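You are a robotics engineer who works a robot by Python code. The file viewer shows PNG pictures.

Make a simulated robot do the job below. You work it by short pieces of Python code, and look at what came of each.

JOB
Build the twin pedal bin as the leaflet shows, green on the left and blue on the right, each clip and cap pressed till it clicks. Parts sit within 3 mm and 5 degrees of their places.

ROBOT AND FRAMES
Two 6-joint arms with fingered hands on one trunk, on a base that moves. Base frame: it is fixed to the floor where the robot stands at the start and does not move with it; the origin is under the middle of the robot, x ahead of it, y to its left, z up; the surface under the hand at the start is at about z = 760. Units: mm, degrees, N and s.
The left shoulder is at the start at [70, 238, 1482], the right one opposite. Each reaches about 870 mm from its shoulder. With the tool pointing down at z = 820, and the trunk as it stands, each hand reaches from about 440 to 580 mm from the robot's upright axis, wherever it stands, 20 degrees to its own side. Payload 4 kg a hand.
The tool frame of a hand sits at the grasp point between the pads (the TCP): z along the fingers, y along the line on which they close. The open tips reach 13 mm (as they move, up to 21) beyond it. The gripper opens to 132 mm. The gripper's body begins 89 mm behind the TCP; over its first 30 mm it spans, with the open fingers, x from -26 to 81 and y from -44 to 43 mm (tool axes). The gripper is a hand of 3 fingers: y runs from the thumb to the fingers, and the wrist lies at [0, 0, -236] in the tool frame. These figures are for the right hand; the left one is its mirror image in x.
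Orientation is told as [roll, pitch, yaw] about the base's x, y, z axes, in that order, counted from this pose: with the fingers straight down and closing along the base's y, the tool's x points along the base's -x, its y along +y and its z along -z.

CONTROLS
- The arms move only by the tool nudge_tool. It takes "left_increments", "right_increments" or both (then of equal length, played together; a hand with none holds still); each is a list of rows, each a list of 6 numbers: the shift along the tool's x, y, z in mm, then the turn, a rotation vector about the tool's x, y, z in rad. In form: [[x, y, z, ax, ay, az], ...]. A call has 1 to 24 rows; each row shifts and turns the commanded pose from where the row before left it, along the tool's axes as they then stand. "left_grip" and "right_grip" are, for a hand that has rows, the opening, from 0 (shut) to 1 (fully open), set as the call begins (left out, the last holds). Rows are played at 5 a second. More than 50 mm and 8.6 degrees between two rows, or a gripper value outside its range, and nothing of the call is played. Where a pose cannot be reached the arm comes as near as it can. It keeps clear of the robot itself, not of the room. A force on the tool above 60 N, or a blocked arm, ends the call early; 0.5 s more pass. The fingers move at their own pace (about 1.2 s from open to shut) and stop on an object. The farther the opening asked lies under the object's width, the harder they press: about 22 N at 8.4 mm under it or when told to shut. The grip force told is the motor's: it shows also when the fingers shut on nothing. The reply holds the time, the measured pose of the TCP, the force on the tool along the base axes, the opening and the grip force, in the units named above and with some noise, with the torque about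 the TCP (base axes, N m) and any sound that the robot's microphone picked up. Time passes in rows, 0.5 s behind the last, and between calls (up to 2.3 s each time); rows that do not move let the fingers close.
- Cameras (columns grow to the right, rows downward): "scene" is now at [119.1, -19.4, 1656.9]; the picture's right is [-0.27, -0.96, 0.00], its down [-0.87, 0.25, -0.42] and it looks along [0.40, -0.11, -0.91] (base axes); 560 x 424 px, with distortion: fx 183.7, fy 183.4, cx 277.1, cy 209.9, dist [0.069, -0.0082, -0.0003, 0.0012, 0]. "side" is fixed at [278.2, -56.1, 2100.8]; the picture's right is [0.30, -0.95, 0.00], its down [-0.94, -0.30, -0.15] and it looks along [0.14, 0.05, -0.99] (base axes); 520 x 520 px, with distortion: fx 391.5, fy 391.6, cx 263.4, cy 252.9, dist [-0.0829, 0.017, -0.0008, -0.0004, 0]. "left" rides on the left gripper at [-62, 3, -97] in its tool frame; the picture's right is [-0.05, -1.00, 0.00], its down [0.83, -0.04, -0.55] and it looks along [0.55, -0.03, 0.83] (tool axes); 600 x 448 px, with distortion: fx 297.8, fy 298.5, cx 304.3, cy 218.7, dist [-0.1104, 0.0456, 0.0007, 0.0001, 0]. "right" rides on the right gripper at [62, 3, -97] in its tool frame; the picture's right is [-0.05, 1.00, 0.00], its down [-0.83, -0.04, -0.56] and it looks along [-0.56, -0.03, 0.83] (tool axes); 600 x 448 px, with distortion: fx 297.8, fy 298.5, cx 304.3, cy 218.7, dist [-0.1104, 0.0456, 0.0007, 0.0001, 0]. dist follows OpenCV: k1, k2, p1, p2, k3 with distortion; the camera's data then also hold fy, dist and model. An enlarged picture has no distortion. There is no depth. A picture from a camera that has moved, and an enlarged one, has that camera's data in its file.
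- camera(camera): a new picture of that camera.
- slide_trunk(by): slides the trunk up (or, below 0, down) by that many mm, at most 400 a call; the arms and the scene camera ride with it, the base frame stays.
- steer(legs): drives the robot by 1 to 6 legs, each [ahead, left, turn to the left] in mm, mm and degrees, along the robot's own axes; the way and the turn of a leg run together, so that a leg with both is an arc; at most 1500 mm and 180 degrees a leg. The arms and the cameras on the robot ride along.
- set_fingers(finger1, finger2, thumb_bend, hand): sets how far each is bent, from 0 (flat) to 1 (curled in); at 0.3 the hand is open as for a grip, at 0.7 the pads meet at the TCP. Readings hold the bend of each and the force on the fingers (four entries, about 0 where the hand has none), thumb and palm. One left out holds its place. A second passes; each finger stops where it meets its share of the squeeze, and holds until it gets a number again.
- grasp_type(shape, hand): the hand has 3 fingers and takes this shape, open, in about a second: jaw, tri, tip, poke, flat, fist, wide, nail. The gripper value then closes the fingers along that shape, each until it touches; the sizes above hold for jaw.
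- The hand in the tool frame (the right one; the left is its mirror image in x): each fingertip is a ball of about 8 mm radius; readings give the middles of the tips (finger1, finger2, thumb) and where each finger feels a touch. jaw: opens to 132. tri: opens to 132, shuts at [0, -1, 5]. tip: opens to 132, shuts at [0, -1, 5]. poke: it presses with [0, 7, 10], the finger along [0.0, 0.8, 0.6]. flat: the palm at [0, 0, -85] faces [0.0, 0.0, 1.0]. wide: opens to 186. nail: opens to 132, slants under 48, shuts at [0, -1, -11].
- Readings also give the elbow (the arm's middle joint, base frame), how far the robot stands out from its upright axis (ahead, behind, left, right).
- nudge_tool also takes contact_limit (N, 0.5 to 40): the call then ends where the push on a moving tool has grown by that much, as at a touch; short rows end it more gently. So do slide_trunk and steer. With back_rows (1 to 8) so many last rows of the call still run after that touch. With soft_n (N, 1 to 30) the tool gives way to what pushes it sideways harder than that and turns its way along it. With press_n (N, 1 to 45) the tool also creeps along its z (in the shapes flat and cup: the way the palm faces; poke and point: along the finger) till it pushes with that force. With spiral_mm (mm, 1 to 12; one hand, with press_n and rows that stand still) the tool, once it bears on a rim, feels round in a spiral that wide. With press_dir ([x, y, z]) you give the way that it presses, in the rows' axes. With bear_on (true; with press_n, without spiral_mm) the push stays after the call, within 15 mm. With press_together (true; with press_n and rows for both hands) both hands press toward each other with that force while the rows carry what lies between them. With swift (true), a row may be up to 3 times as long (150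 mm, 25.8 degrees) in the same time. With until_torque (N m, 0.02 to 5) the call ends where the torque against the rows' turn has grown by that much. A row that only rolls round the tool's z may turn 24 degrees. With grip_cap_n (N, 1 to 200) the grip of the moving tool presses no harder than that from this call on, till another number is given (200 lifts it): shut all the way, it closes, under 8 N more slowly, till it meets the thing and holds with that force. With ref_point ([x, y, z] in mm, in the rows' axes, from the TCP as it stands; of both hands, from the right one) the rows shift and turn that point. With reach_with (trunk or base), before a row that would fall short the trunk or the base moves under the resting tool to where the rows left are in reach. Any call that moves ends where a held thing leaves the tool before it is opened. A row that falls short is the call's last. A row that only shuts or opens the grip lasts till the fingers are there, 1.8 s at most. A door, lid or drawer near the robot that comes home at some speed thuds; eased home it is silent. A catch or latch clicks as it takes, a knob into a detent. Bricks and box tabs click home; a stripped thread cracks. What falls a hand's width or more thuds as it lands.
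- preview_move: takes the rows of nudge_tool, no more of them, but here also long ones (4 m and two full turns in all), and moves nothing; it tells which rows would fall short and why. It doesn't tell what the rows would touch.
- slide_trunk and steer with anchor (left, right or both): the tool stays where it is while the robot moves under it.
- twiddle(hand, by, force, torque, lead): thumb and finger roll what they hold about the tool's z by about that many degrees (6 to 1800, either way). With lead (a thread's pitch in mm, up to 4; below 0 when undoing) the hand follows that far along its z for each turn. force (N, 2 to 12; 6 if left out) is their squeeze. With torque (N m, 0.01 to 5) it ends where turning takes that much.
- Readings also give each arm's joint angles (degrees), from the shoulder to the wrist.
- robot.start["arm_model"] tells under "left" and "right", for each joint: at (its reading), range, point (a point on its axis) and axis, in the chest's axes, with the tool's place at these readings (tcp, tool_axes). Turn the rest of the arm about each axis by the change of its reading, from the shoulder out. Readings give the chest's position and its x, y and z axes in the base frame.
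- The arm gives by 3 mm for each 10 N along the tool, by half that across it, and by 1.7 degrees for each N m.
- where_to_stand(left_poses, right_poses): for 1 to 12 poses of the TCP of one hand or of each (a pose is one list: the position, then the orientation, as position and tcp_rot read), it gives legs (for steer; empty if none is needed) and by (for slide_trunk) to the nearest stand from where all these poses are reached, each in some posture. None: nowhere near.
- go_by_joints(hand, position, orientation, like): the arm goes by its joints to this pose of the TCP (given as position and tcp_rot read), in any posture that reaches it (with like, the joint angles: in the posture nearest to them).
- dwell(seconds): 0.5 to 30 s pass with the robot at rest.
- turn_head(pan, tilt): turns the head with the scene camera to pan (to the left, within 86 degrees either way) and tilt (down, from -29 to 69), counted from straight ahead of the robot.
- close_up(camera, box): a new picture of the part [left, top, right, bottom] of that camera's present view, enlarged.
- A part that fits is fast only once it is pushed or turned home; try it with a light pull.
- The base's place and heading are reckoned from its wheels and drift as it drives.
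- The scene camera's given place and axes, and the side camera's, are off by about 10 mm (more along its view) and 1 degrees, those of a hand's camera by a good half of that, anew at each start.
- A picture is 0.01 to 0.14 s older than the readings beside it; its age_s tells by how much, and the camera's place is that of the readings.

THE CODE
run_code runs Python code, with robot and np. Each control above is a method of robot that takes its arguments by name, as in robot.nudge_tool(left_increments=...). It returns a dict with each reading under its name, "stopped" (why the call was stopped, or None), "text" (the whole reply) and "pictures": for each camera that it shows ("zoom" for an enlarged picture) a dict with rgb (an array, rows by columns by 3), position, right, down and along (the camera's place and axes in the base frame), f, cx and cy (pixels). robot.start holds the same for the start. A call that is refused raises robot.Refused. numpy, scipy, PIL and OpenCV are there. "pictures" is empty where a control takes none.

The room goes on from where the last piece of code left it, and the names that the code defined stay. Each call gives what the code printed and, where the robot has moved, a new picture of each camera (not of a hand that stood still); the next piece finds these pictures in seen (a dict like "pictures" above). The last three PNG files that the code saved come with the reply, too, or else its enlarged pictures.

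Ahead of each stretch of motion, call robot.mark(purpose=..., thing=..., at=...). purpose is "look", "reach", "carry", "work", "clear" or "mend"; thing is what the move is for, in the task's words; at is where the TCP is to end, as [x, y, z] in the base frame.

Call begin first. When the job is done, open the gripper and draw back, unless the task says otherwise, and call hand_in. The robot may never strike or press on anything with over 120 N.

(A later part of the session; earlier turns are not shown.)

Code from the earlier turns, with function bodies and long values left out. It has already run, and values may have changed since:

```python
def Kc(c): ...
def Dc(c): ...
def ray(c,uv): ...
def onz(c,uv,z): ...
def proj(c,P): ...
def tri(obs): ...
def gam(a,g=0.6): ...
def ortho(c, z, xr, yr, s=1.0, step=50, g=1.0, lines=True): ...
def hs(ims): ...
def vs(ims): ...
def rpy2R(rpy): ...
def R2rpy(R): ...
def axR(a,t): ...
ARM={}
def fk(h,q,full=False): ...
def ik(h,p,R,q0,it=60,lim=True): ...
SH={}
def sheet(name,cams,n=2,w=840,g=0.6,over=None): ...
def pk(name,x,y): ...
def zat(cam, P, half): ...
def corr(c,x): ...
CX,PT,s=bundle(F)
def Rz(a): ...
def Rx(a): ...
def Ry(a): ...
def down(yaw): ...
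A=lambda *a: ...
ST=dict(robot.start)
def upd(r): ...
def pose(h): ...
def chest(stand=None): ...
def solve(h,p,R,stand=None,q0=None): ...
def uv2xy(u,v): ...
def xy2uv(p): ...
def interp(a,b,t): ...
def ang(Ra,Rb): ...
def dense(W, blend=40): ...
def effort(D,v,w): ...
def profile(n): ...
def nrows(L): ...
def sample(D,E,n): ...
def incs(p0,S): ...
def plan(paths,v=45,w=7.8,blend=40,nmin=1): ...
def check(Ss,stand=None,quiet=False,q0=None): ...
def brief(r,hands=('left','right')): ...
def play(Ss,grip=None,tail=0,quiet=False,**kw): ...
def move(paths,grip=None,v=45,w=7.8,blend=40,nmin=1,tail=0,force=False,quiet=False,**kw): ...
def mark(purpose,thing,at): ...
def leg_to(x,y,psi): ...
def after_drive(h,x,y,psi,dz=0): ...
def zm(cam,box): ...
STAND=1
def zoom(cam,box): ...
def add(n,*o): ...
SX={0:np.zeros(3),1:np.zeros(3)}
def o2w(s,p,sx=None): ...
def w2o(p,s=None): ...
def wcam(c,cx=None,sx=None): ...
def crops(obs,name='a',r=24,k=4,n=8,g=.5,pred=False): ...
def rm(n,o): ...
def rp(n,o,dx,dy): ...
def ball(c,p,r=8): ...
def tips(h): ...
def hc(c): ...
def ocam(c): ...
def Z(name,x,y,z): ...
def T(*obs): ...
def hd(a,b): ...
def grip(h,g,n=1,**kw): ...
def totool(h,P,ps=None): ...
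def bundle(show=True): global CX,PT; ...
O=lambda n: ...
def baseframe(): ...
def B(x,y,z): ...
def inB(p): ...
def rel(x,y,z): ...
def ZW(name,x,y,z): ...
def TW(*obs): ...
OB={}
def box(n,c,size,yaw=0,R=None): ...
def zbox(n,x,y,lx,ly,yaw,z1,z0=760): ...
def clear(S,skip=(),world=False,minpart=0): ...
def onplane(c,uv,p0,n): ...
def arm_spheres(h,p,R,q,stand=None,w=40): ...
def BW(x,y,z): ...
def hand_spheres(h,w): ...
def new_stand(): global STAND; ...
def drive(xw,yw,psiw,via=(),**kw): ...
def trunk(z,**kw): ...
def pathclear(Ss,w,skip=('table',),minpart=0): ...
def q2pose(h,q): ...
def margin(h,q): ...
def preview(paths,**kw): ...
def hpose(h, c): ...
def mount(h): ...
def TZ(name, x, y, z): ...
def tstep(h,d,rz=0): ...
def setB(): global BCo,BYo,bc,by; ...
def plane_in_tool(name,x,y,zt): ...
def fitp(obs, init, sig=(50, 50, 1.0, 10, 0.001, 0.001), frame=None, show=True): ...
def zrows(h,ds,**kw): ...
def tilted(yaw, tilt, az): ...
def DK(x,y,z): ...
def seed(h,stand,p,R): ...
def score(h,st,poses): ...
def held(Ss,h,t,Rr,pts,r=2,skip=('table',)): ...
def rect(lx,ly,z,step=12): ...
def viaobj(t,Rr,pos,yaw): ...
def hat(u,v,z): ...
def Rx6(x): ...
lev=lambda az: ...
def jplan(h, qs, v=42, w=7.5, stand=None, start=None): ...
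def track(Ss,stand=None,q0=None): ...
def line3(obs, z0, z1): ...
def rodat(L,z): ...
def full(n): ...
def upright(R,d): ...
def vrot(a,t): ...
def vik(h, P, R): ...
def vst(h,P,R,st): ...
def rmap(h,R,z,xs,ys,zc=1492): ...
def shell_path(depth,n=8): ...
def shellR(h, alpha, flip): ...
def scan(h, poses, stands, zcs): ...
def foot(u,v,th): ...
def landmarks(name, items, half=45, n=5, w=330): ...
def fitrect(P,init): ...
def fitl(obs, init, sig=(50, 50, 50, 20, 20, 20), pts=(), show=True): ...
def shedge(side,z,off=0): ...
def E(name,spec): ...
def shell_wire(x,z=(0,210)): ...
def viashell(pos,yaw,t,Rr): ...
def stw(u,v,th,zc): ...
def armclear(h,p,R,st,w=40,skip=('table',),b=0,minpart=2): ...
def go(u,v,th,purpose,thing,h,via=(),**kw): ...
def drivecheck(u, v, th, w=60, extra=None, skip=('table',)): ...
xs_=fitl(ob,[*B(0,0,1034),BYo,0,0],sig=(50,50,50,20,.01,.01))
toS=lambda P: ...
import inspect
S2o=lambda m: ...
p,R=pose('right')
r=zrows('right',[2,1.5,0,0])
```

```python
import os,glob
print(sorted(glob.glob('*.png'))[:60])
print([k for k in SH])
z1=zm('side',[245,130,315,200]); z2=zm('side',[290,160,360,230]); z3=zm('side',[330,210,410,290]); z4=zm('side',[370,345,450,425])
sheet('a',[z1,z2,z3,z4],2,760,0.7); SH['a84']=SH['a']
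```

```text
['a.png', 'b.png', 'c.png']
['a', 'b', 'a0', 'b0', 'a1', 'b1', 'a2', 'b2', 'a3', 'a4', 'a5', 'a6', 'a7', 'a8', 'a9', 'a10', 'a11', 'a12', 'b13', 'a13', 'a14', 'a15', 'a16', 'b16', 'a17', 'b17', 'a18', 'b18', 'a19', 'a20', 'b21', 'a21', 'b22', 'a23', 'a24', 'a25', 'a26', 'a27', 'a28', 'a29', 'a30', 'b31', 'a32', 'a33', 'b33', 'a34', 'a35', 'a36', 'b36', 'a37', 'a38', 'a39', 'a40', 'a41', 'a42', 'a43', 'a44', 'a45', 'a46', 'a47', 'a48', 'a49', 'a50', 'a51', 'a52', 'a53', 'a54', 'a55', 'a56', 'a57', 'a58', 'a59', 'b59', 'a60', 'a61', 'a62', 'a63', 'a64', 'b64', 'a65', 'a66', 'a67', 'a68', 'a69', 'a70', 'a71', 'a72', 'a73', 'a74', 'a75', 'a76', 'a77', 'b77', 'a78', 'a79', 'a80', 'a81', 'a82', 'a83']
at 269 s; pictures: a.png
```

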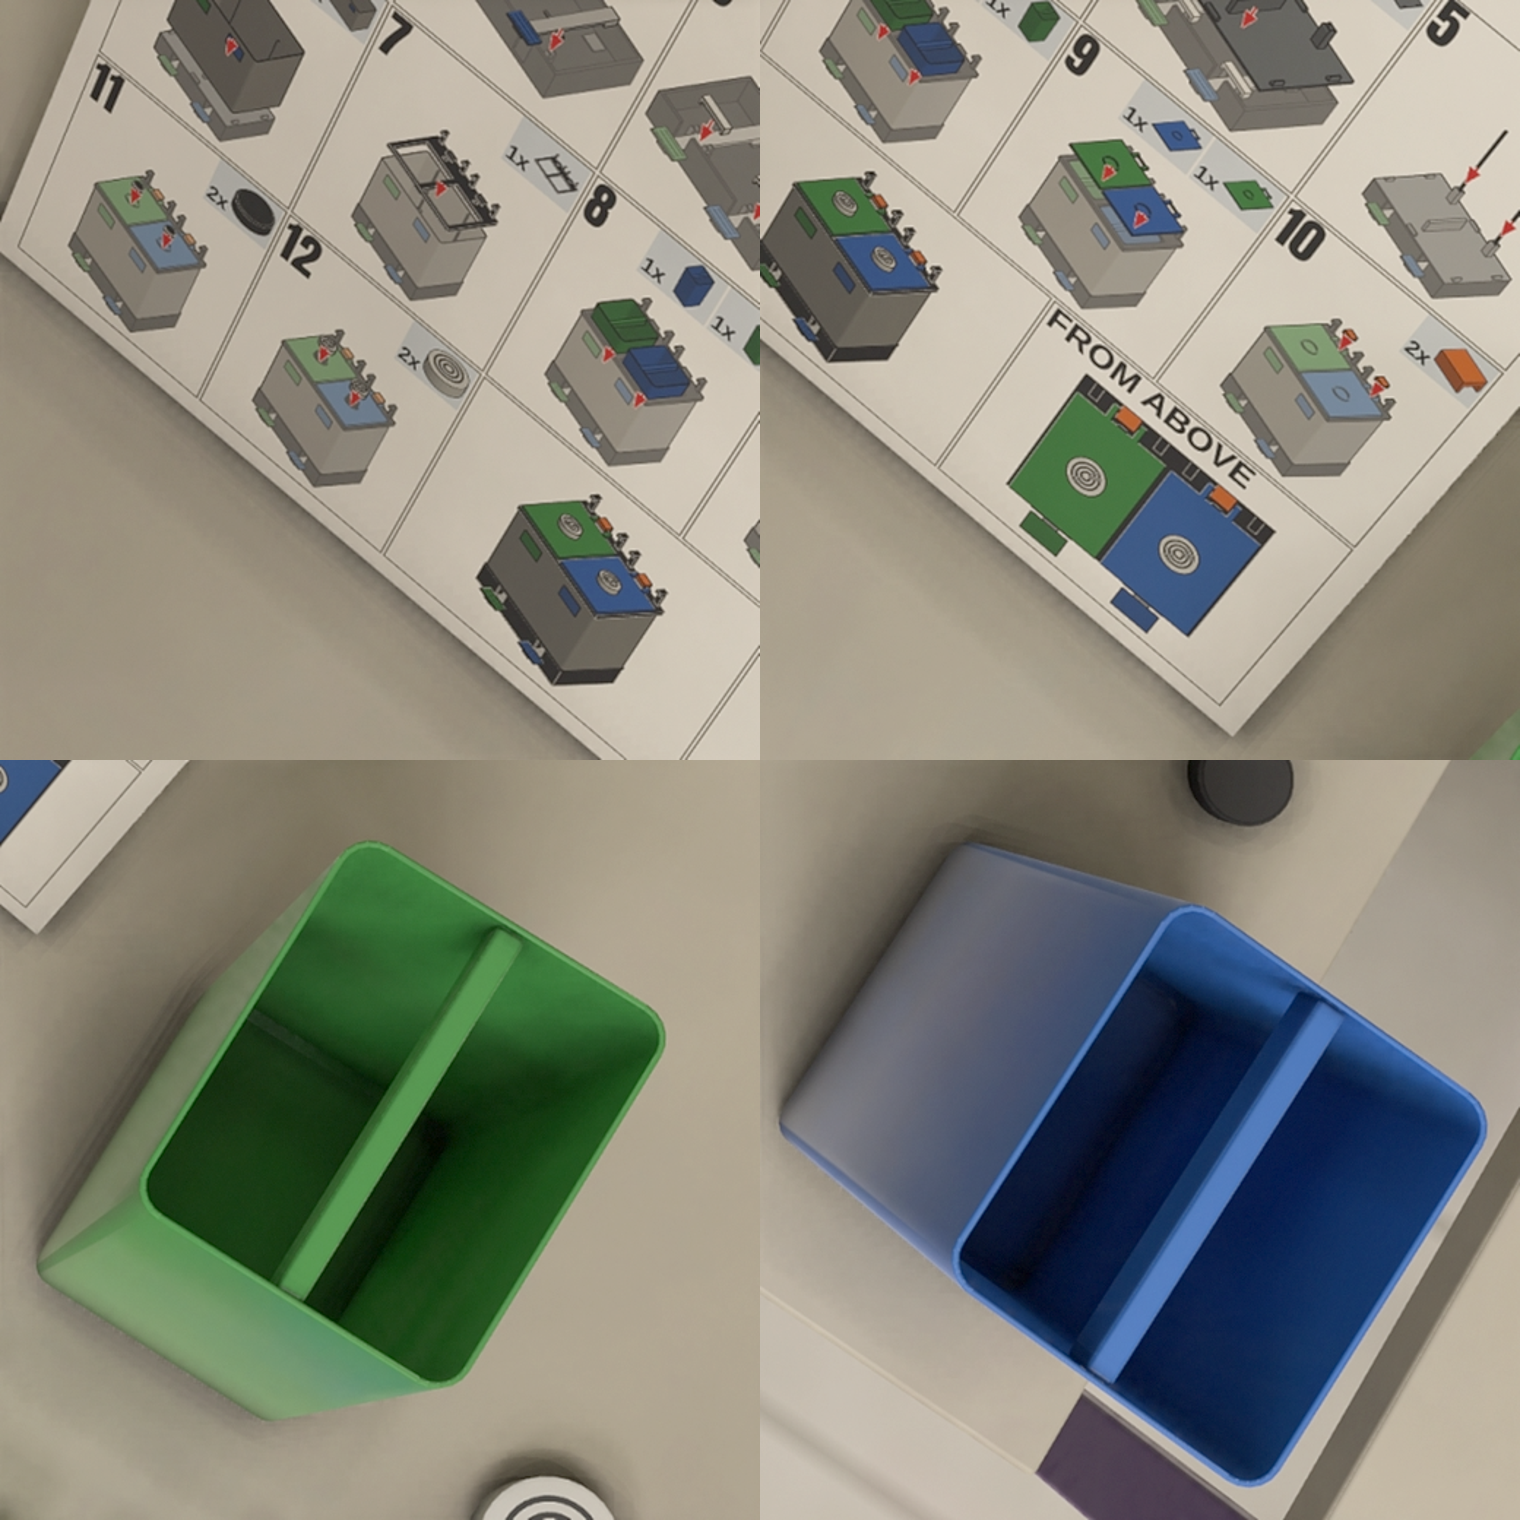

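```python
np.set_printoptions(precision=1,suppress=True)
for z in (976,):
    G=[ZW('a84',x,y,z) for x,y in [(338,855),(144,1178),(388,845),(652,1017),(661,1058),(464,1374),(153,1210),(422,1382)]]
    Bq=[ZW('a84',x,y,z) for x,y in [(1163,918),(958,1250),(1207,910),(1473,1097),(1483,1146),(1276,1474),(967,1287),(1228,1479)]]
    gr=fitrect(G,(542,-295,-15,138,120)); br=fitrect(Bq,(191,-536,-17,138,120))
ing=lambda P,r_: (Rz(r_[2]).T@(P-A(r_[0],r_[1],0)))
print('green bar',[ing(ZW('a84',x,y,972),gr) for x,y in [(497,928),(521,945),(279,1283),(302,1298)]])
print('blue bar',[ing(ZW('a84',x,y,972),br) for x,y in [(1318,1000),(1343,1018),(1087,1365),(1112,1383)]])
for z in (950,955,960): print(z,'blue bar lower edge',[ing(ZW('a84',x,y,z),br) for x,y in [(1296,995),(1075,1345)]])
print('green bottom',[ing(ZW('a84',x,y,760),gr) for x,y in [(42,1255),(48,1280),(255,1415),(100,1165)]])
print('blue bottom',[ing(ZW('a84',x,y,760),br) for x,y in [(783,1110),(955,848),(790,1140),(985,845)]])
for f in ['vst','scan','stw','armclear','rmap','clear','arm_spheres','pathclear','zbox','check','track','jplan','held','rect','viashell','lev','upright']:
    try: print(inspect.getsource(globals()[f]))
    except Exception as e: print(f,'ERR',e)
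print(OB)
```

```text
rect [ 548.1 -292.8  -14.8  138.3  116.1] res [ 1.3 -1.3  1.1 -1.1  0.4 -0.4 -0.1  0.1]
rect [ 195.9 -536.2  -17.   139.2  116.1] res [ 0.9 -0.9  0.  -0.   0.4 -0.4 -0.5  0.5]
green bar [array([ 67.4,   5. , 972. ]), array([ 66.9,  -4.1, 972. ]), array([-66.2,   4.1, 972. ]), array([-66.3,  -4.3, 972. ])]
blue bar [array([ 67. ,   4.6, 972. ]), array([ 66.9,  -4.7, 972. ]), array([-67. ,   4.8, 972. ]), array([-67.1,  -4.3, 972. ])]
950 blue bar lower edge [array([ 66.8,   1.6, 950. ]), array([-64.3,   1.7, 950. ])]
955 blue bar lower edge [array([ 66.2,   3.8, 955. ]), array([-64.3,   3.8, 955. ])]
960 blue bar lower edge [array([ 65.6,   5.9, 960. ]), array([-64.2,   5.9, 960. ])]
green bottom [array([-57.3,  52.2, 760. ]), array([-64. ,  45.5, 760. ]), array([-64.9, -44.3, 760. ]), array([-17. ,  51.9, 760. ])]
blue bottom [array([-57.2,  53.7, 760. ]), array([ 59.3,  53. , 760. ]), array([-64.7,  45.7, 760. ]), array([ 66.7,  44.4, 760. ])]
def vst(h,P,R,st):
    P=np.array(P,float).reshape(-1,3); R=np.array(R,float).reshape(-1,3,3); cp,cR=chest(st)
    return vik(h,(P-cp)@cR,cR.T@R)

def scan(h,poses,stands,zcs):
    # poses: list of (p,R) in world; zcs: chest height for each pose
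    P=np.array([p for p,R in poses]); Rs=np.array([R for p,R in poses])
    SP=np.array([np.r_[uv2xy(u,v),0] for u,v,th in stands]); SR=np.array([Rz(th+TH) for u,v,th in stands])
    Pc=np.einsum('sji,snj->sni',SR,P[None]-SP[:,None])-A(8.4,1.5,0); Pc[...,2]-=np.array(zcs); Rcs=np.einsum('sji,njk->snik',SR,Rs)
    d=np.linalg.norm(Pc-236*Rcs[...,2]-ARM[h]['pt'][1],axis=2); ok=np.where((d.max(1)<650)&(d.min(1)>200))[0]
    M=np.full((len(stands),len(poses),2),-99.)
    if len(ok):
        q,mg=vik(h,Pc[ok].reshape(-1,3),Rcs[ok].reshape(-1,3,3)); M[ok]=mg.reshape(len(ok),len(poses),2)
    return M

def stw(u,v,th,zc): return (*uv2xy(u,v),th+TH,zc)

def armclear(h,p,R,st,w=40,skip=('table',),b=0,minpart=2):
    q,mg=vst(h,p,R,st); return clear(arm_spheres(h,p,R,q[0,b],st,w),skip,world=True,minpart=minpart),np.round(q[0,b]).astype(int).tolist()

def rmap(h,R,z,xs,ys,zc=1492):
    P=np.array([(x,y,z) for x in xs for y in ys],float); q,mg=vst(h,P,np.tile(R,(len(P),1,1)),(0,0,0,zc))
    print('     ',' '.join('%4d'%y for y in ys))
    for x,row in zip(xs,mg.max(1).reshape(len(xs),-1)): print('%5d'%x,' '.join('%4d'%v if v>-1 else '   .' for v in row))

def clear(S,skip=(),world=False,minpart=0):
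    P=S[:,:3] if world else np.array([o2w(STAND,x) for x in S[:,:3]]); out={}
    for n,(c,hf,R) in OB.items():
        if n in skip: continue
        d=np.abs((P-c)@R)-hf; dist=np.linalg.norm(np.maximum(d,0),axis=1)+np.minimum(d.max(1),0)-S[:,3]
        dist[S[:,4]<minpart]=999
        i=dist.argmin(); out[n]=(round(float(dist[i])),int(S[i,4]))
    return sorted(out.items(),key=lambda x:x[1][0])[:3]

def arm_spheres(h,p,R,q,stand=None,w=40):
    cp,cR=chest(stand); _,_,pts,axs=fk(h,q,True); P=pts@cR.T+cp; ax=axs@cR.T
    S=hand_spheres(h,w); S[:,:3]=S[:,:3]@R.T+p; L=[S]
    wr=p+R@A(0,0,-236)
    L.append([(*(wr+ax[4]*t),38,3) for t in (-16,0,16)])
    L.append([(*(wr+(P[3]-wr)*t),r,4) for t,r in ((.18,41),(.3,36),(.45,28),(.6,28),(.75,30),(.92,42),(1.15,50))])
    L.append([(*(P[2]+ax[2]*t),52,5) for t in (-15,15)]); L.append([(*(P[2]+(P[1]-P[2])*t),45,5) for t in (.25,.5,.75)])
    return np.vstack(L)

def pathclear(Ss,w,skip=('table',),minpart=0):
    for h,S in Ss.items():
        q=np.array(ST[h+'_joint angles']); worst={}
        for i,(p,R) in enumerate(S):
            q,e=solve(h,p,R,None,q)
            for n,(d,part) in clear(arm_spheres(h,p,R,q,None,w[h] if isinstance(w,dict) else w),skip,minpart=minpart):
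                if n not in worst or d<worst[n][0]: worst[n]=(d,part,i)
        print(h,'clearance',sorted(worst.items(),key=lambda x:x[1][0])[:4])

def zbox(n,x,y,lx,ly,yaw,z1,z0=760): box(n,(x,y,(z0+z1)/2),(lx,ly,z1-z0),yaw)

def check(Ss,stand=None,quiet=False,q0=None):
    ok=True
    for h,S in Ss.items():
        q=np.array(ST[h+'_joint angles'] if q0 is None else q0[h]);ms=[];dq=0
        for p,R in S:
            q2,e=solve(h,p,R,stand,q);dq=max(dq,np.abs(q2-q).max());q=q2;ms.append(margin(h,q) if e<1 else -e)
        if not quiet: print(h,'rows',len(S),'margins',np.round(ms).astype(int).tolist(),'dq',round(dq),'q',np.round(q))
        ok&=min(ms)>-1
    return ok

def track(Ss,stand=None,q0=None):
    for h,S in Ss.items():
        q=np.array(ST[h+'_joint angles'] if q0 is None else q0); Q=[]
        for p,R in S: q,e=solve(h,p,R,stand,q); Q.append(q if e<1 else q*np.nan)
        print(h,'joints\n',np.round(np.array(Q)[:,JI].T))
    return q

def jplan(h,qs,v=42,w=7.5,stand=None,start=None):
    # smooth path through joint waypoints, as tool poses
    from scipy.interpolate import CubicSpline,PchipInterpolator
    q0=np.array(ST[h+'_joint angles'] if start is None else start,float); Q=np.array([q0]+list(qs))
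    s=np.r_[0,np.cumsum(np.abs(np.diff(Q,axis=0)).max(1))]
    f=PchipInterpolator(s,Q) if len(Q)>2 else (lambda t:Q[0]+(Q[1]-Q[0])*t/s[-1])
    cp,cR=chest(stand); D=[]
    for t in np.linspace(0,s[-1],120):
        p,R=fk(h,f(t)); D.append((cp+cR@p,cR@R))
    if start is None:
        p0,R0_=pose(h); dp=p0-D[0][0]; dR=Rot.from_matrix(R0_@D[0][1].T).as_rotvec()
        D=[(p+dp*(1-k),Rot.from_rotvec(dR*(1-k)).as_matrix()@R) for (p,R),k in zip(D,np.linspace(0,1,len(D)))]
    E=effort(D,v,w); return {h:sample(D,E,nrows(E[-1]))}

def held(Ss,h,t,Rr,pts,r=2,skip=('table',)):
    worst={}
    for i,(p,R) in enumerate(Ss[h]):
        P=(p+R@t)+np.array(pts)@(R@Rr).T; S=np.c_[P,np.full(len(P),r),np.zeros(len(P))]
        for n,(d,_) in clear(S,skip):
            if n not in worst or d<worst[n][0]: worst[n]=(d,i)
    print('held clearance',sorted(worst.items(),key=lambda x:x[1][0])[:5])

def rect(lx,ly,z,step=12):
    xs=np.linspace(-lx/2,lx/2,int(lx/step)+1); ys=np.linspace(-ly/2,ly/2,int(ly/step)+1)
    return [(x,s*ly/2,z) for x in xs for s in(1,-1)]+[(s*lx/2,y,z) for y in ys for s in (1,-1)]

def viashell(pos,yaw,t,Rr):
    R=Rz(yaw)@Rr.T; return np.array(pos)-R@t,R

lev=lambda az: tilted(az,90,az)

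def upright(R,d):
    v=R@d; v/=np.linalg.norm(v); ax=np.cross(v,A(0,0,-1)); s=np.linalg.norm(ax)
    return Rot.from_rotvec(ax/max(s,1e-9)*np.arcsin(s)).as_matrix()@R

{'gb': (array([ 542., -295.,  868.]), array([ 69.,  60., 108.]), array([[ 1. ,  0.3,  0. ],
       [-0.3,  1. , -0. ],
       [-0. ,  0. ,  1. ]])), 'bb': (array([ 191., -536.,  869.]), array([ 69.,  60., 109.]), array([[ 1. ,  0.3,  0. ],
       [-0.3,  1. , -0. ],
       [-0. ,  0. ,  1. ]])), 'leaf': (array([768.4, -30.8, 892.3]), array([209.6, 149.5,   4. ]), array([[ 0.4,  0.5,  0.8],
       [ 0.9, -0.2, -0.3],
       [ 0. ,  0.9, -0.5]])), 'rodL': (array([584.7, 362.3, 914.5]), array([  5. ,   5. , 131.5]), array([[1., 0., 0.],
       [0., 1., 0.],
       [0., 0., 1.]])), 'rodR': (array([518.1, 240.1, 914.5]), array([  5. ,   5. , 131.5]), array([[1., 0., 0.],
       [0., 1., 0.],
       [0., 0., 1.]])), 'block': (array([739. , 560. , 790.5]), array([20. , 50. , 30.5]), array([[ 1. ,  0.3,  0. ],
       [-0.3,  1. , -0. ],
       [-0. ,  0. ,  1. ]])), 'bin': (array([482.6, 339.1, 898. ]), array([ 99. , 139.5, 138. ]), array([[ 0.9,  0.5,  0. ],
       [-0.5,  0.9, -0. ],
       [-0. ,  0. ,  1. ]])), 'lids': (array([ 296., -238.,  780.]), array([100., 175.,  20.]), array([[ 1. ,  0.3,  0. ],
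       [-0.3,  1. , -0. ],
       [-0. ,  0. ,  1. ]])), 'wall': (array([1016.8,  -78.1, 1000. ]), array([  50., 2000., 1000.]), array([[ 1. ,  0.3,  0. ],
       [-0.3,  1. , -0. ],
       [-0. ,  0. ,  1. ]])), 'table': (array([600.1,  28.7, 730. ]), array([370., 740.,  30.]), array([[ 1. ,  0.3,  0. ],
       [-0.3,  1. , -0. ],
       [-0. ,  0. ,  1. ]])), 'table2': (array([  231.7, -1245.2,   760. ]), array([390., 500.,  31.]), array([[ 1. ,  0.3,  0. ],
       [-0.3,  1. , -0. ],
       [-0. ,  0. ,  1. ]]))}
at 269 s; pictures: none, as the robot has not moved
```

```python
FWp=o2w(STAND,xs_[:3]); FWy=xs_[3]+SX[STAND][2]; print('frame world',FWp,FWy,xy2uv(FWp), 'SX',SX[STAND])
FW=lambda x,y,z: A(FWp[0],FWp[1],0)+Rz(FWy)@A(x,y,0)+A(0,0,z)
for n in ('rodL','rodR'): OB.pop(n,None)
c=FW(6,0,0); zbox('bin',c[0],c[1],211,280,FWy,1048)
c=FW(95,0,0); zbox('posts',c[0],c[1],30,260,FWy,1100,1040)
zbox('gb',gr[0],gr[1],139,117,gr[2],976); zbox('bb',br[0],br[1],139,117,br[2],976)
print(xy2uv(gr[:2]),xy2uv(br[:2]))
import itertools
stands=[(u,v,th) for u in range(-460,60,20) for v in range(100,1000,20) for th in range(-60,50,5)]
for tl in (20,25,30,35,40):
  for h,Y,yw in (('left',68,0),('right',-68,0)):
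    Rg=tilted(FWy+yw,tl,FWy)
    poses=[(FW(-16,Y,z),Rg) for z in (1275,1150,1028)]
    M=scan(h,poses,stands,[1492]*3); m=M.min(1).max(1); i=np.argsort(-m)[:1]
    print(tl,h,[(stands[k],np.round(M[k].max(1))) for k in i],(m>3).sum())
```

```text
frame world [ 482.2  338.5 1035.8] -29.297871642416055 [372.6 456.3] SX [-3.5  7.1 -2. ]
[ 606.8 -133.6] [ 333.7 -463.2]
20 left [((-460, 300, -35), array([19., 24., 25.]))] 1712
20 right [((-320, 960, 10), array([20., 24., 19.]))] 1522
25 left [((-460, 280, -30), array([23., 29., 25.]))] 2207
25 right [((-300, 980, 5), array([23., 27., 25.]))] 2009
30 left [((-460, 320, -30), array([26., 31., 34.]))] 2616
30 right [((-280, 980, 0), array([26., 31., 33.]))] 2418
35 left [((-460, 300, -25), array([30., 37., 32.]))] 2940
35 right [((-400, 860, 10), array([30., 36., 30.]))] 2682
40 left [((-380, 160, -10), array([34., 40., 36.]))] 3120
40 right [((-340, 920, 0), array([34., 41., 34.]))] 2875
at 269 s; pictures: none, as the robot has not moved
```

```python
print(ARM['right']['rng'] if 'rng' in ARM['right'] else ARM['right'].keys())
xs=range(480,861,40); ys=range(-60,-701,-60)
for tl in (0,10,20):
    for z in (1275,1028):
        print('tilt',tl,'z',z); rmap('right',tilted(0,tl,0),z,xs,ys)
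```

```text
[[ -66.  170.]
 [ -23.  147.]
 [   0.    0.]
 [   2.  144.]
 [-164.  164.]
 [-115.  115.]
 [-172.  172.]]
tilt 0 z 1275
       -60 -120 -180 -240 -300 -360 -420 -480 -540 -600 -660
  480    .    .    .    .    .    .    .    .    .    .    0
  520    .    .    .    .    .    .    .    .    .    .    3
  560    .    .    .    .    .    .    .    .    .    0    .
  600    .    .    .    .    .    .    .    .    0    .    .
  640    .    .    .    .    .    .    .    2    .    .    .
  680    6    2    0    0    0    3    6    .    .    .    .
  720    .    .    .    .    .    .    .    .    .    .    .
  760    .    .    .    .    .    .    .    .    .    .    .
  800    .    .    .    .    .    .    .    .    .    .    .
  840    .    .    .    .    .    .    .    .    .    .    .
tilt 0 z 1028
       -60 -120 -180 -240 -300 -360 -420 -480 -540 -600 -660
  480    .    .    0    5    6    9   14   18   22   26   11
  520    .    .    1    8    9   11   14   18   23   20    .
  560    .    .    4   11   12   14   17   22   22    .    .
  600    .    1    7   14   17   19   23   17    .    .    .
  640    3    6   11   17   23   18    .    .    .    .    .
  680    .    .    .    .    .    .    .    .    .    .    .
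  720    .    .    .    .    .    .    .    .    .    .    .
  760    .    .    .    .    .    .    .    .    .    .    .
  800    .    .    .    .    .    .    .    .    .    .    .
  840    .    .    .    .    .    .    .    .    .    .    .
tilt 10 z 1275
       -60 -120 -180 -240 -300 -360 -420 -480 -540 -600 -660
  480    .    .    .    .    .    .    .    6    6    .    .
  520    .    .    .    .    .    .    .    .    3    5    8
  560    .    .    .    .    .    .    .    .    1    5   12
  600    .    .    .    .    .    .    .    .    3    9    .
  640    .    .    .    .    .    .    0    3    9    .    .
  680    2    2    0    0    0    3    6   12    .    .    .
  720    6   11   10    9   10   13    8    .    .    .    .
  760    .    .    .    .    .    .    .    .    .    .    .
  800    .    .    .    .    .    .    .    .    .    .    .
  840    .    .    .    .    .    .    .    .    .    .    .
tilt 10 z 1028
       -60 -120 -180 -240 -300 -360 -420 -480 -540 -600 -660
  480    .    .    .   11   15   20   25   31   28   26   26
  520    .    .    0   10   17   20   24   28   32   32   10
  560    .    .    1   10   19   22   25   29   33   20    .
  600    .    .    4   12   20   25   28   32   21    .    .
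  640    .    1    7   14   21   28   31   17    .    .    .
  680    3    6   11   17   23   17    .    .    .    .    .
  720    .    .    .    .    .    .    .    .    .    .    .
  760    .    .    .    .    .    .    .    .    .    .    .
  800    .    .    .    .    .    .    .    .    .    .    .
  840    .    .    .    .    .    .    .    .    .    .    .
tilt 20 z 1275
       -60 -120 -180 -240 -300 -360 -420 -480 -540 -600 -660
  480    .    .    .    .    .    2    3    .    .    .    .
  520    .    .    .    .    .    .    8   13    6    .    .
  560    .    .    .    .    .    .    3    9   14   17   18
  600    .    .    .    .    .    .    3    8   12   16   21
  640    .    .    .    .    0    2    5    9   14   19    .
  680    .    2    4    4    4    7   10   14   20    .    .
  720    1    7   11   11   11   14   17   22    .    .    .
  760    6   11   17   20   21   22    8    .    .    .    .
  800    .    .    .    .    .    .    .    .    .    .    .
  840    .    .    .    .    .    .    .    .    .    .    .
tilt 20 z 1028
       -60 -120 -180 -240 -300 -360 -420 -480 -540 -600 -660
  480    .    .    .   11   25   33   35   26   21   19   20
  520    .    .    .   11   23   31   37   34   29   27   26
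  560    .    .    0   10   21   31   36   39   35   33    4
  600    .    .    1   10   19   28   35   40   36   16    .
  640    .    .    4   12   20   27   34   35   18    .    .
  680    .    1    7   14   21   28   28   13    .    .    .
  720    .    6   11   17   21   13    .    .    .    .    .
  760    .    .    .    .    .    .    .    .    .    .    .
  800    .    .    .    .    .    .    .    .    .    .    .
  840    .    .    .    .    .    .    .    .    .    .    .
at 269 s; pictures: none, as the robot has not moved
```

```python
TL=28
stands=[(u,v,th) for u in range(-300,61,20) for v in range(-400,101,20) for th in range(-50,11,5)]
best=[]
for zc in (1250,1300,1350,1400,1450,1492):
    Ml=scan('left',[(A(gr[0],gr[1],z),tilted(gr[2],TL,gr[2])) for z in (965,1040)],stands,[zc]*2).min(1).max(1)
    Mr=scan('right',[(A(br[0],br[1],z),tilted(br[2]-180,TL,br[2])) for z in (965,1040)],stands,[zc]*2).min(1).max(1)
    m=np.minimum(Ml,Mr); i=np.argsort(-m)[:4]
    print(zc,[(stands[k],round(Ml[k]),round(Mr[k])) for k in i],(m>8).sum())
# placing: same spot, two headings
spots=[(u,v) for u in range(-460,-200,20) for v in range(400,801,20)]; ths=list(range(-60,40,3))
stands=[(u,v,th) for u,v in spots for th in ths]
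Ml=scan('left',[(FW(-16,68,z),tilted(FWy,TL,FWy)) for z in (1285,1150,1028)],stands,[1492]*3).min(1).max(1).reshape(len(spots),-1)
Mr=scan('right',[(FW(-16,-68,z),tilted(FWy-180,TL,FWy)) for z in (1285,1150,1028)],stands,[1492]*3).min(1).max(1).reshape(len(spots),-1)
res=[]
for s,a,b in zip(spots,Ml,Mr):
    ia=np.where(a>14)[0]; ib=np.where(b>14)[0]
    if len(ia) and len(ib): res.append((ths[ib.min()]-ths[ia.max()],s,ths[ia.max()],ths[ib.min()],round(a[ia.max()]),round(b[ib.min()])))
for x in sorted(res)[:12]: print(x)
```

```text
1250 [((-180, 100, -35), 17, 18), ((-180, 80, -35), 18, 15), ((-200, 80, -35), 17, 15), ((-160, 100, -35), 15, 15)] 53
1300 [((-180, 80, -35), 17, 15), ((-160, 80, -35), 15, 15), ((-180, 40, -30), 15, 15), ((-180, 60, -30), 14, 17)] 80
1350 [((-160, 80, -35), 15, 14), ((-160, 100, -35), 14, 17), ((-180, 40, -30), 15, 14), ((-180, 100, -40), 20, 13)] 68
1400 [((-120, 100, -40), 13, 13), ((-160, 100, -40), 18, 13), ((-140, 100, -40), 16, 13), ((-140, 80, -35), 12, 14)] 45
1450 [((-120, 100, -40), 13, 13), ((-140, 60, -35), 13, 12), ((-140, 100, -40), 13, 12), ((-100, 80, -40), 11, 10)] 24
1492 [((-100, 100, -40), 11, 13), ((-100, 80, -40), 11, 10), ((-120, 80, -40), 14, 10), ((-120, 60, -35), 10, 12)] 13
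(27, (-420, 600), -24, 3, 15, 15)
(27, (-400, 640), -27, 0, 15, 15)
(27, (-400, 660), -30, -3, 16, 14)
(27, (-400, 680), -30, -3, 15, 15)
(27, (-380, 700), -33, -6, 14, 15)
(30, (-420, 540), -21, 9, 18, 15)
(30, (-420, 560), -21, 9, 17, 15)
(30, (-420, 580), -24, 6, 18, 16)
(30, (-420, 620), -27, 3, 18, 17)
(30, (-400, 620), -27, 3, 16, 15)
(30, (-380, 720), -36, -6, 14, 17)
(30, (-380, 740), -36, -6, 15, 17)
at 269 s; pictures: none, as the robot has not moved
```

```python
stands=[(u,v,th) for u in range(-260,-79,20) for v in range(0,301,20) for th in range(-60,-24,3)]
for zc in (1220,1260,1300,1340):
    Ml=scan('left',[(A(gr[0],gr[1],z),tilted(gr[2],TL,gr[2])) for z in (965,1040)],stands,[zc]*2).min(1).max(1)
    Mr=scan('right',[(A(br[0],br[1],z),tilted(br[2]-180,TL,br[2])) for z in (965,1040)],stands,[zc]*2).min(1).max(1)
    m=np.minimum(Ml,Mr); i=np.argsort(-m)[:4]
    print(zc,[(stands[k],round(Ml[k]),round(Mr[k])) for k in i],(m>8).sum())
for s in [(-180,100,-36),(-160,100,-37)]:
  st=stw(*s,1270)
  for h,b_,yw in (('left',gr,0),('right',br,-180),('right',br,0)):
    p=A(b_[0],b_[1],965); R=tilted(b_[2]+yw,TL,b_[2]); q,mg=vst(h,p,R,st)
    print(s,h,yw,np.round(q[0]).astype(int).tolist(),mg[0],'robot frame',Rz(st[2]).T@(p-A(st[0],st[1],0)))
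print(brief(ST)) if 'text' in ST else None
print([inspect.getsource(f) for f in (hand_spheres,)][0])
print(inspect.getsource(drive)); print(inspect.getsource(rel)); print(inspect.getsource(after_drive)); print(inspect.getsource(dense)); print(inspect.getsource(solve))
```

```text
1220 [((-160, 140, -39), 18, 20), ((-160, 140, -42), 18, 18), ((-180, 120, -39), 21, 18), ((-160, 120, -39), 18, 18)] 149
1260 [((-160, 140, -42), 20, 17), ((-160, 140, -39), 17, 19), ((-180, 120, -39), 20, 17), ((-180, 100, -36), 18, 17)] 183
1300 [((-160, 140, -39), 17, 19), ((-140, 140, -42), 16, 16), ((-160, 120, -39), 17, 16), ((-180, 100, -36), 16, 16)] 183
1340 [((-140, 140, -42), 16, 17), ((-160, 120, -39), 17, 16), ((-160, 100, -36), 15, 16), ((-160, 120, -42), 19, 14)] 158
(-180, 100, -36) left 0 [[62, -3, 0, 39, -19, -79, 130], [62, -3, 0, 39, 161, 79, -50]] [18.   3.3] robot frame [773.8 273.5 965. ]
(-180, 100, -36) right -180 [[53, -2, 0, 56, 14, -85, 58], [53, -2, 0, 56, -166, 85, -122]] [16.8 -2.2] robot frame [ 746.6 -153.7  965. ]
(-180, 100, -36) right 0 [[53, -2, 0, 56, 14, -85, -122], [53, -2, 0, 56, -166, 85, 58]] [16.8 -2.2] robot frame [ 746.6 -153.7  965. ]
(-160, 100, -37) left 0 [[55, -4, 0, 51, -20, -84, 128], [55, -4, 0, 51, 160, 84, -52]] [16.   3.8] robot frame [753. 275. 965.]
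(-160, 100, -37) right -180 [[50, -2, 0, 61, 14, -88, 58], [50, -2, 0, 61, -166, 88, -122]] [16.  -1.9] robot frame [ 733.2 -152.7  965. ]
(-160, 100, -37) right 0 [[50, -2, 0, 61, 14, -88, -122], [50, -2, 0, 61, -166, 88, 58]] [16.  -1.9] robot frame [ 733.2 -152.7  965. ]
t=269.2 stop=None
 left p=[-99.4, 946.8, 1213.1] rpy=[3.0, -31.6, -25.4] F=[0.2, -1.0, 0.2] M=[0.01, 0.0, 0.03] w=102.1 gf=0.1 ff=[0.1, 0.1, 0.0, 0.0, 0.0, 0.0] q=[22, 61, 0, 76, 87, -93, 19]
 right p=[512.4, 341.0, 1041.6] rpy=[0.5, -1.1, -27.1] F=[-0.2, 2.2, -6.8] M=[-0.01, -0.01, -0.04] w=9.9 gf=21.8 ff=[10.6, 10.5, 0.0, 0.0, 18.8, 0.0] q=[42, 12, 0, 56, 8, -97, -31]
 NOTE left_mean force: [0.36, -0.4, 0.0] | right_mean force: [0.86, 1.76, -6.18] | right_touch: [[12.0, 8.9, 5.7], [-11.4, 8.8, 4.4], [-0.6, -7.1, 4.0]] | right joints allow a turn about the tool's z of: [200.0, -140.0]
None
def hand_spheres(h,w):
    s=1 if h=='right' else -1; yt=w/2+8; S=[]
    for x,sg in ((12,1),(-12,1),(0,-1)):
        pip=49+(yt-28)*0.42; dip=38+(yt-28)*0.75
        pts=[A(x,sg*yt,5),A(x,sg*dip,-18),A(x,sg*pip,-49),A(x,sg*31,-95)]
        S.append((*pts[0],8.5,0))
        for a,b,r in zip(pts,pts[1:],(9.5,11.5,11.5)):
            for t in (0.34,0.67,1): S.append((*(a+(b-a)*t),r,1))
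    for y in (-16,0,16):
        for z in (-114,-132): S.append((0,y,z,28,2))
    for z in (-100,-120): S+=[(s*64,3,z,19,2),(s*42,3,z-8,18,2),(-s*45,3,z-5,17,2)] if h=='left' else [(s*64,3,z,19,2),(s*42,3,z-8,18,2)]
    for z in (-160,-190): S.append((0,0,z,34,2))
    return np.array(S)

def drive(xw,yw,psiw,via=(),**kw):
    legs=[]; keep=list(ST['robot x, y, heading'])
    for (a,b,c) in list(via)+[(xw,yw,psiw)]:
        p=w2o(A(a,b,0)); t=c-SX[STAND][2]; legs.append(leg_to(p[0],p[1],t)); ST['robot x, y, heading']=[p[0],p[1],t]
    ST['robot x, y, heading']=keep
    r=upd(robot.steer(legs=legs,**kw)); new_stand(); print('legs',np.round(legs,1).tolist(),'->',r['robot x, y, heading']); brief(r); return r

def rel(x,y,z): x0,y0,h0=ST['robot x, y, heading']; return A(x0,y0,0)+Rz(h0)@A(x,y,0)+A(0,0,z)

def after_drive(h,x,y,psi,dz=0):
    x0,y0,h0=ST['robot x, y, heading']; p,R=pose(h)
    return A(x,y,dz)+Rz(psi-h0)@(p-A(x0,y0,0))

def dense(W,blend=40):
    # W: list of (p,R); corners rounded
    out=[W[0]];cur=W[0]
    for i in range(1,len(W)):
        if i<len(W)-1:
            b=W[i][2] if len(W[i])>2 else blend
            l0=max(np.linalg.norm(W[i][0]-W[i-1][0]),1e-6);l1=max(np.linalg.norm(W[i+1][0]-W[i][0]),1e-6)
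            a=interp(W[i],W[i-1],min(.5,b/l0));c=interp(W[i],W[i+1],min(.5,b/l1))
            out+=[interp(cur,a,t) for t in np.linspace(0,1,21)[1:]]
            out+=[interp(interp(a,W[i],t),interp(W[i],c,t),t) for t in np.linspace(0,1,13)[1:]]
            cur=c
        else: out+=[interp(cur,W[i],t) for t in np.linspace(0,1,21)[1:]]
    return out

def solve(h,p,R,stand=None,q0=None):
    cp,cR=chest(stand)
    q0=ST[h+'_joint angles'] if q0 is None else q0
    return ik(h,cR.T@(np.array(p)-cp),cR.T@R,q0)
at 269 s; pictures: none, as the robot has not moved
```

```python
PS=(-160,135,-39.5); stp=stw(*PS,1280)
def torel(pw,Rw,st):  # world pose -> robot frame at the stand st
    return Rz(st[2]).T@(np.array(pw,float)-A(st[0],st[1],0)),Rz(st[2]).T@Rw
def fromrel(pr,Rr_): return rel(*pr),Rz(ST['robot x, y, heading'][2])@Rr_
zc=ST['chest position'][2]
tgt={}
for h,b_,yw in (('left',gr,0),('right',br,-180)):
    pr,Rr_=torel(A(b_[0],b_[1],965+zc-1280),tilted(b_[2]+yw,TL,b_[2]),stp); tgt[h]=fromrel(pr,Rr_); print(h,pr)
p,R=pose('right')
W={'right':[(p+A(0,0,70),R,30),tgt['right']],'left':[tgt['left']]}
Ss=preview(W); pathclear(Ss,{'left':60,'right':30},skip=('table','bin')); track(Ss)
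```

```text
left [ 762.5  280.5 1165.3]
right [ 761.4 -147.6 1165.3]
right rows 15 margins [17, 12, 10, 11, 12, 14, 16, 18, 21, 23, 22, 21, 19, 18, 18] dq 7 q [ 58.  -2.   0.  44.  15. -80.  54.]
left rows 15 margins [17, 19, 22, 26, 28, 27, 25, 24, 24, 25, 24, 21, 18, 18, 18] dq 11 q [ 59.  -3.   0.  42. -20. -80. 132.]
every row is in reach
right clearance [('posts', (23, 1, 0)), ('block', (332, 0, 0)), ('leaf', (381, 0, 0))]
left clearance [('posts', (566, 1, 14)), ('block', (627, 1, 14)), ('lids', (830, 5, 11))]
right joints
 [[  43.   44.   47.   49.   51.   52.   53.   54.   55.   56.   56.   57.   57.   58.   58.]
 [  12.   12.   12.   11.   10.    8.    7.    6.    5.    4.    2.    1.   -1.   -2.   -2.]
 [  55.   60.   59.   57.   55.   53.   51.   50.   49.   48.   47.   46.   45.   45.   44.]
 [   8.    9.   10.   12.   13.   14.   15.   16.   17.   17.   18.   17.   16.   16.   15.]
 [ -98. -103. -105. -104. -103. -101.  -99.  -97.  -94.  -92.  -89.  -86.  -83.  -80.  -80.]
 [ -31.  -31.  -24.  -17.  -10.   -3.    4.   11.   19.   26.   33.   40.   47.   52.   54.]]
left joints
 [[ 23.  23.  23.  24.  26.  28.  30.  33.  35.  38.  42.  46.  52.  57.  59.]
 [ 59.  57.  54.  50.  44.  38.  32.  25.  19.  13.   8.   3.  -0.  -2.  -3.]
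 [ 77.  81.  84.  87.  89.  90.  90.  88.  85.  81.  75.  67.  56.  47.  42.]
 [ 84.  80.  74.  67.  58.  48.  38.  28.  18.   8.  -1.  -9. -15. -19. -20.]
 [-92. -89. -87. -86. -87. -88. -90. -91. -91. -90. -89. -87. -84. -82. -80.]
 [ 23.  33.  43.  53.  63.  71.  78.  84.  90.  97. 104. 112. 122. 129. 132.]]
at 269 s; pictures: scene, side
```

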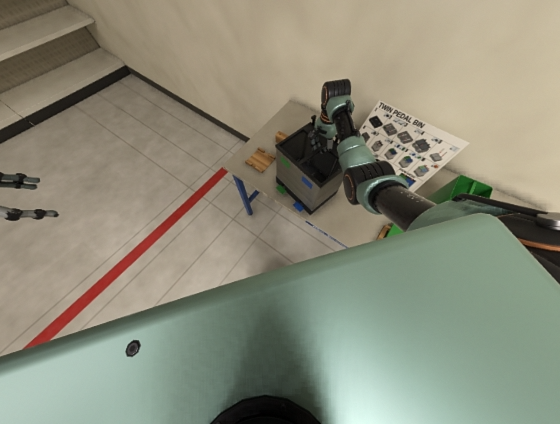

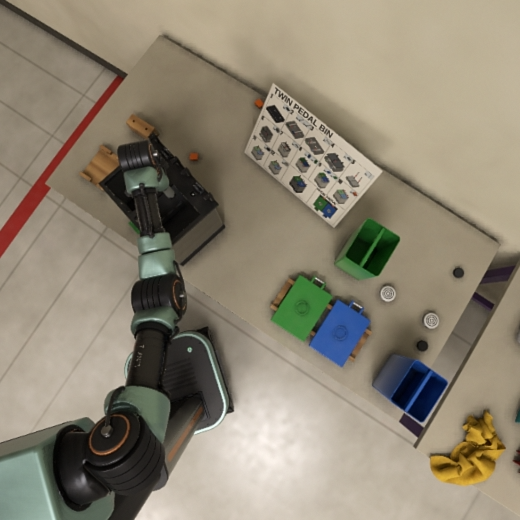

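```python
p,R=pose('right')
mark('clear','top frame',p+A(0,0,70))
grip('right',0.24)
p,R=pose('right')
mark('reach','green and blue buckets',tgt['right'][0])
W={'right':[(p+A(0,0,70),R,30),tgt['right']],'left':[tgt['left']]}
r=move(W,grip={'left':0.17})
print(r['left_fingertips'],r['right_fingertips'],r['left_bend'],r['right_bend'])
```

```text
t=271.2 stop=None
 right p=[512.4, 340.2, 1043.3] rpy=[0.6, -1.2, -27.1] F=[0.3, 0.4, -0.2] M=[-0.01, 0.0, -0.01] w=32.3 gf=0.0 ff=[0.1, 0.1, 0.0, 0.0, 0.1, 0.0] q=[42, 12, 0, 56, 8, -97, -31]
 NOTE left_mean force: [0.13, 0.12, -0.07] | right_mean force: [0.49, 0.37, -0.86] | right joints allow a turn about the tool's z of: [200.0, -140.0]
  tips [[11.6, 23.6, 5.5], [-11.9, 23.6, 5.0], [0.3, -25.4, 4.1]] bend [0.6, 0.6, 0.61]
t=275.3 stop=None
 right p=[493.4, 585.4, 1166.6] rpy=[-0.1, 28.0, -103.2] F=[-0.3, 0.8, 0.4] M=[0.03, 0.0, 0.04] w=32.5 gf=0.0 ff=[0.0, 0.0, 0.0, 0.0, 0.0, 0.0] q=[57, -2, 0, 47, 15, -81, 54]
 left p=[223.9, 920.9, 1165.3] rpy=[0.3, -28.0, 78.8] F=[0.4, -0.3, -0.7] M=[0.02, 0.03, 0.0] w=31.7 gf=0.0 ff=[0.1, 0.0, 0.0, 0.0, 0.0, 0.0] q=[58, -3, 0, 46, -20, -82, 131]
 NOTE left joints allow a turn about the tool's z of: [300.0, -40.0] | right joints allow a turn about the tool's z of: [110.0, -220.0]
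[[-11.5, 22.1, 4.6], [12.4, 23.7, 4.8], [0.5, -25.7, 4.0]] [[11.6, 23.6, 5.5], [-11.9, 23.6, 5.0], [0.3, -25.4, 4.1]] [0.61, 0.61, 0.6] [0.6, 0.6, 0.6]
at 275 s; pictures: scene, right, left, side
```

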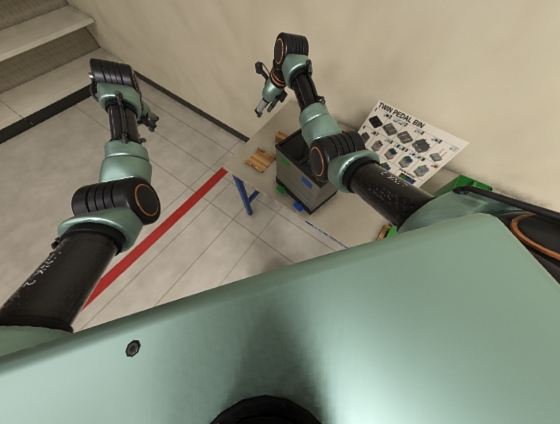

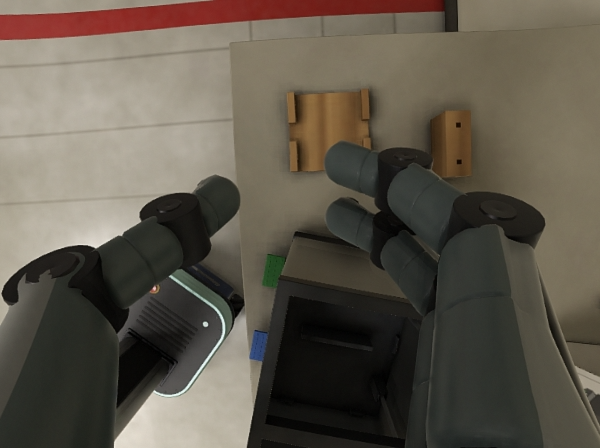

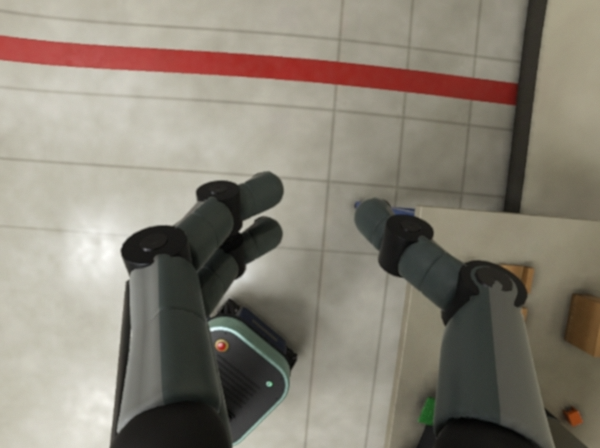

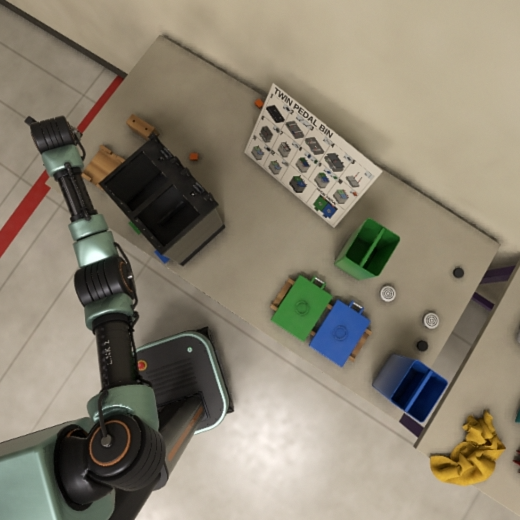

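```python
cams=[zm('side',[95,130,180,215]),zm('side',[140,180,225,265]),zat('side',FW(95,69.5,1050),45),zat('side',FW(95,-69.5,1050),45)]
sheet('a',cams,2,800,0.45); SH['a85']=SH['a']
print(PT.keys())
```

```text
dict_keys(['baseBL', 'baseFL', 'baseBR', 'baseBRb', 'padLFL', 'padLFR', 'baseFR', 'notchLL', 'gpFL', 'gpFR', 'gpBL', 'gpBR', 'bpFL', 'glevBL', 'blevBL', 'gaxR', 'baxR', 'rodL', 'rodR', 'blkFL', 'blkFR', 'blkBR', 'blkFRb', 'deckFL', 'guideR', 'cap1', 'cap2', 'filt1', 'frFarL', 'frFarR', 'frNearR', 'leafBR', 'leafb', 'leafg', 'blidBR', 'gring', 'bring', 'shBL', 'shBR', 'shFL', 'shFR', 'ghand', 'wc1a', 'wc1b', 'wc1c', 'deckFR', 'frW_nr', 'frW_nl', 'frW_fl', 'frW_fr', 'frW2_fr', 'wc1d', 'fkL1', 'fkL2', 'fkR1', 'fkR2', 'baxL', 'oc1a', 'oc1b', 'oc1c', 'oc1d', 'padRFL', 'padRFR', 'notchRR', 'leafTL', 'leafTR', 'leafBL', 't2', 'tabR', 'tabL', 'wc2a', 'wc2b', 'wc2c', 'wc2d', 'filt2', 'deckBL', 'guideL', 'ribB', 'ribF', 'lugLF', 'lugLB', 'lugRF', 'lugRB', 'lugF', 'lugB', 'deckBR', 'd2BL', 'd2BR', 'gL', 'gR'])
at 275 s; pictures: a.png
```

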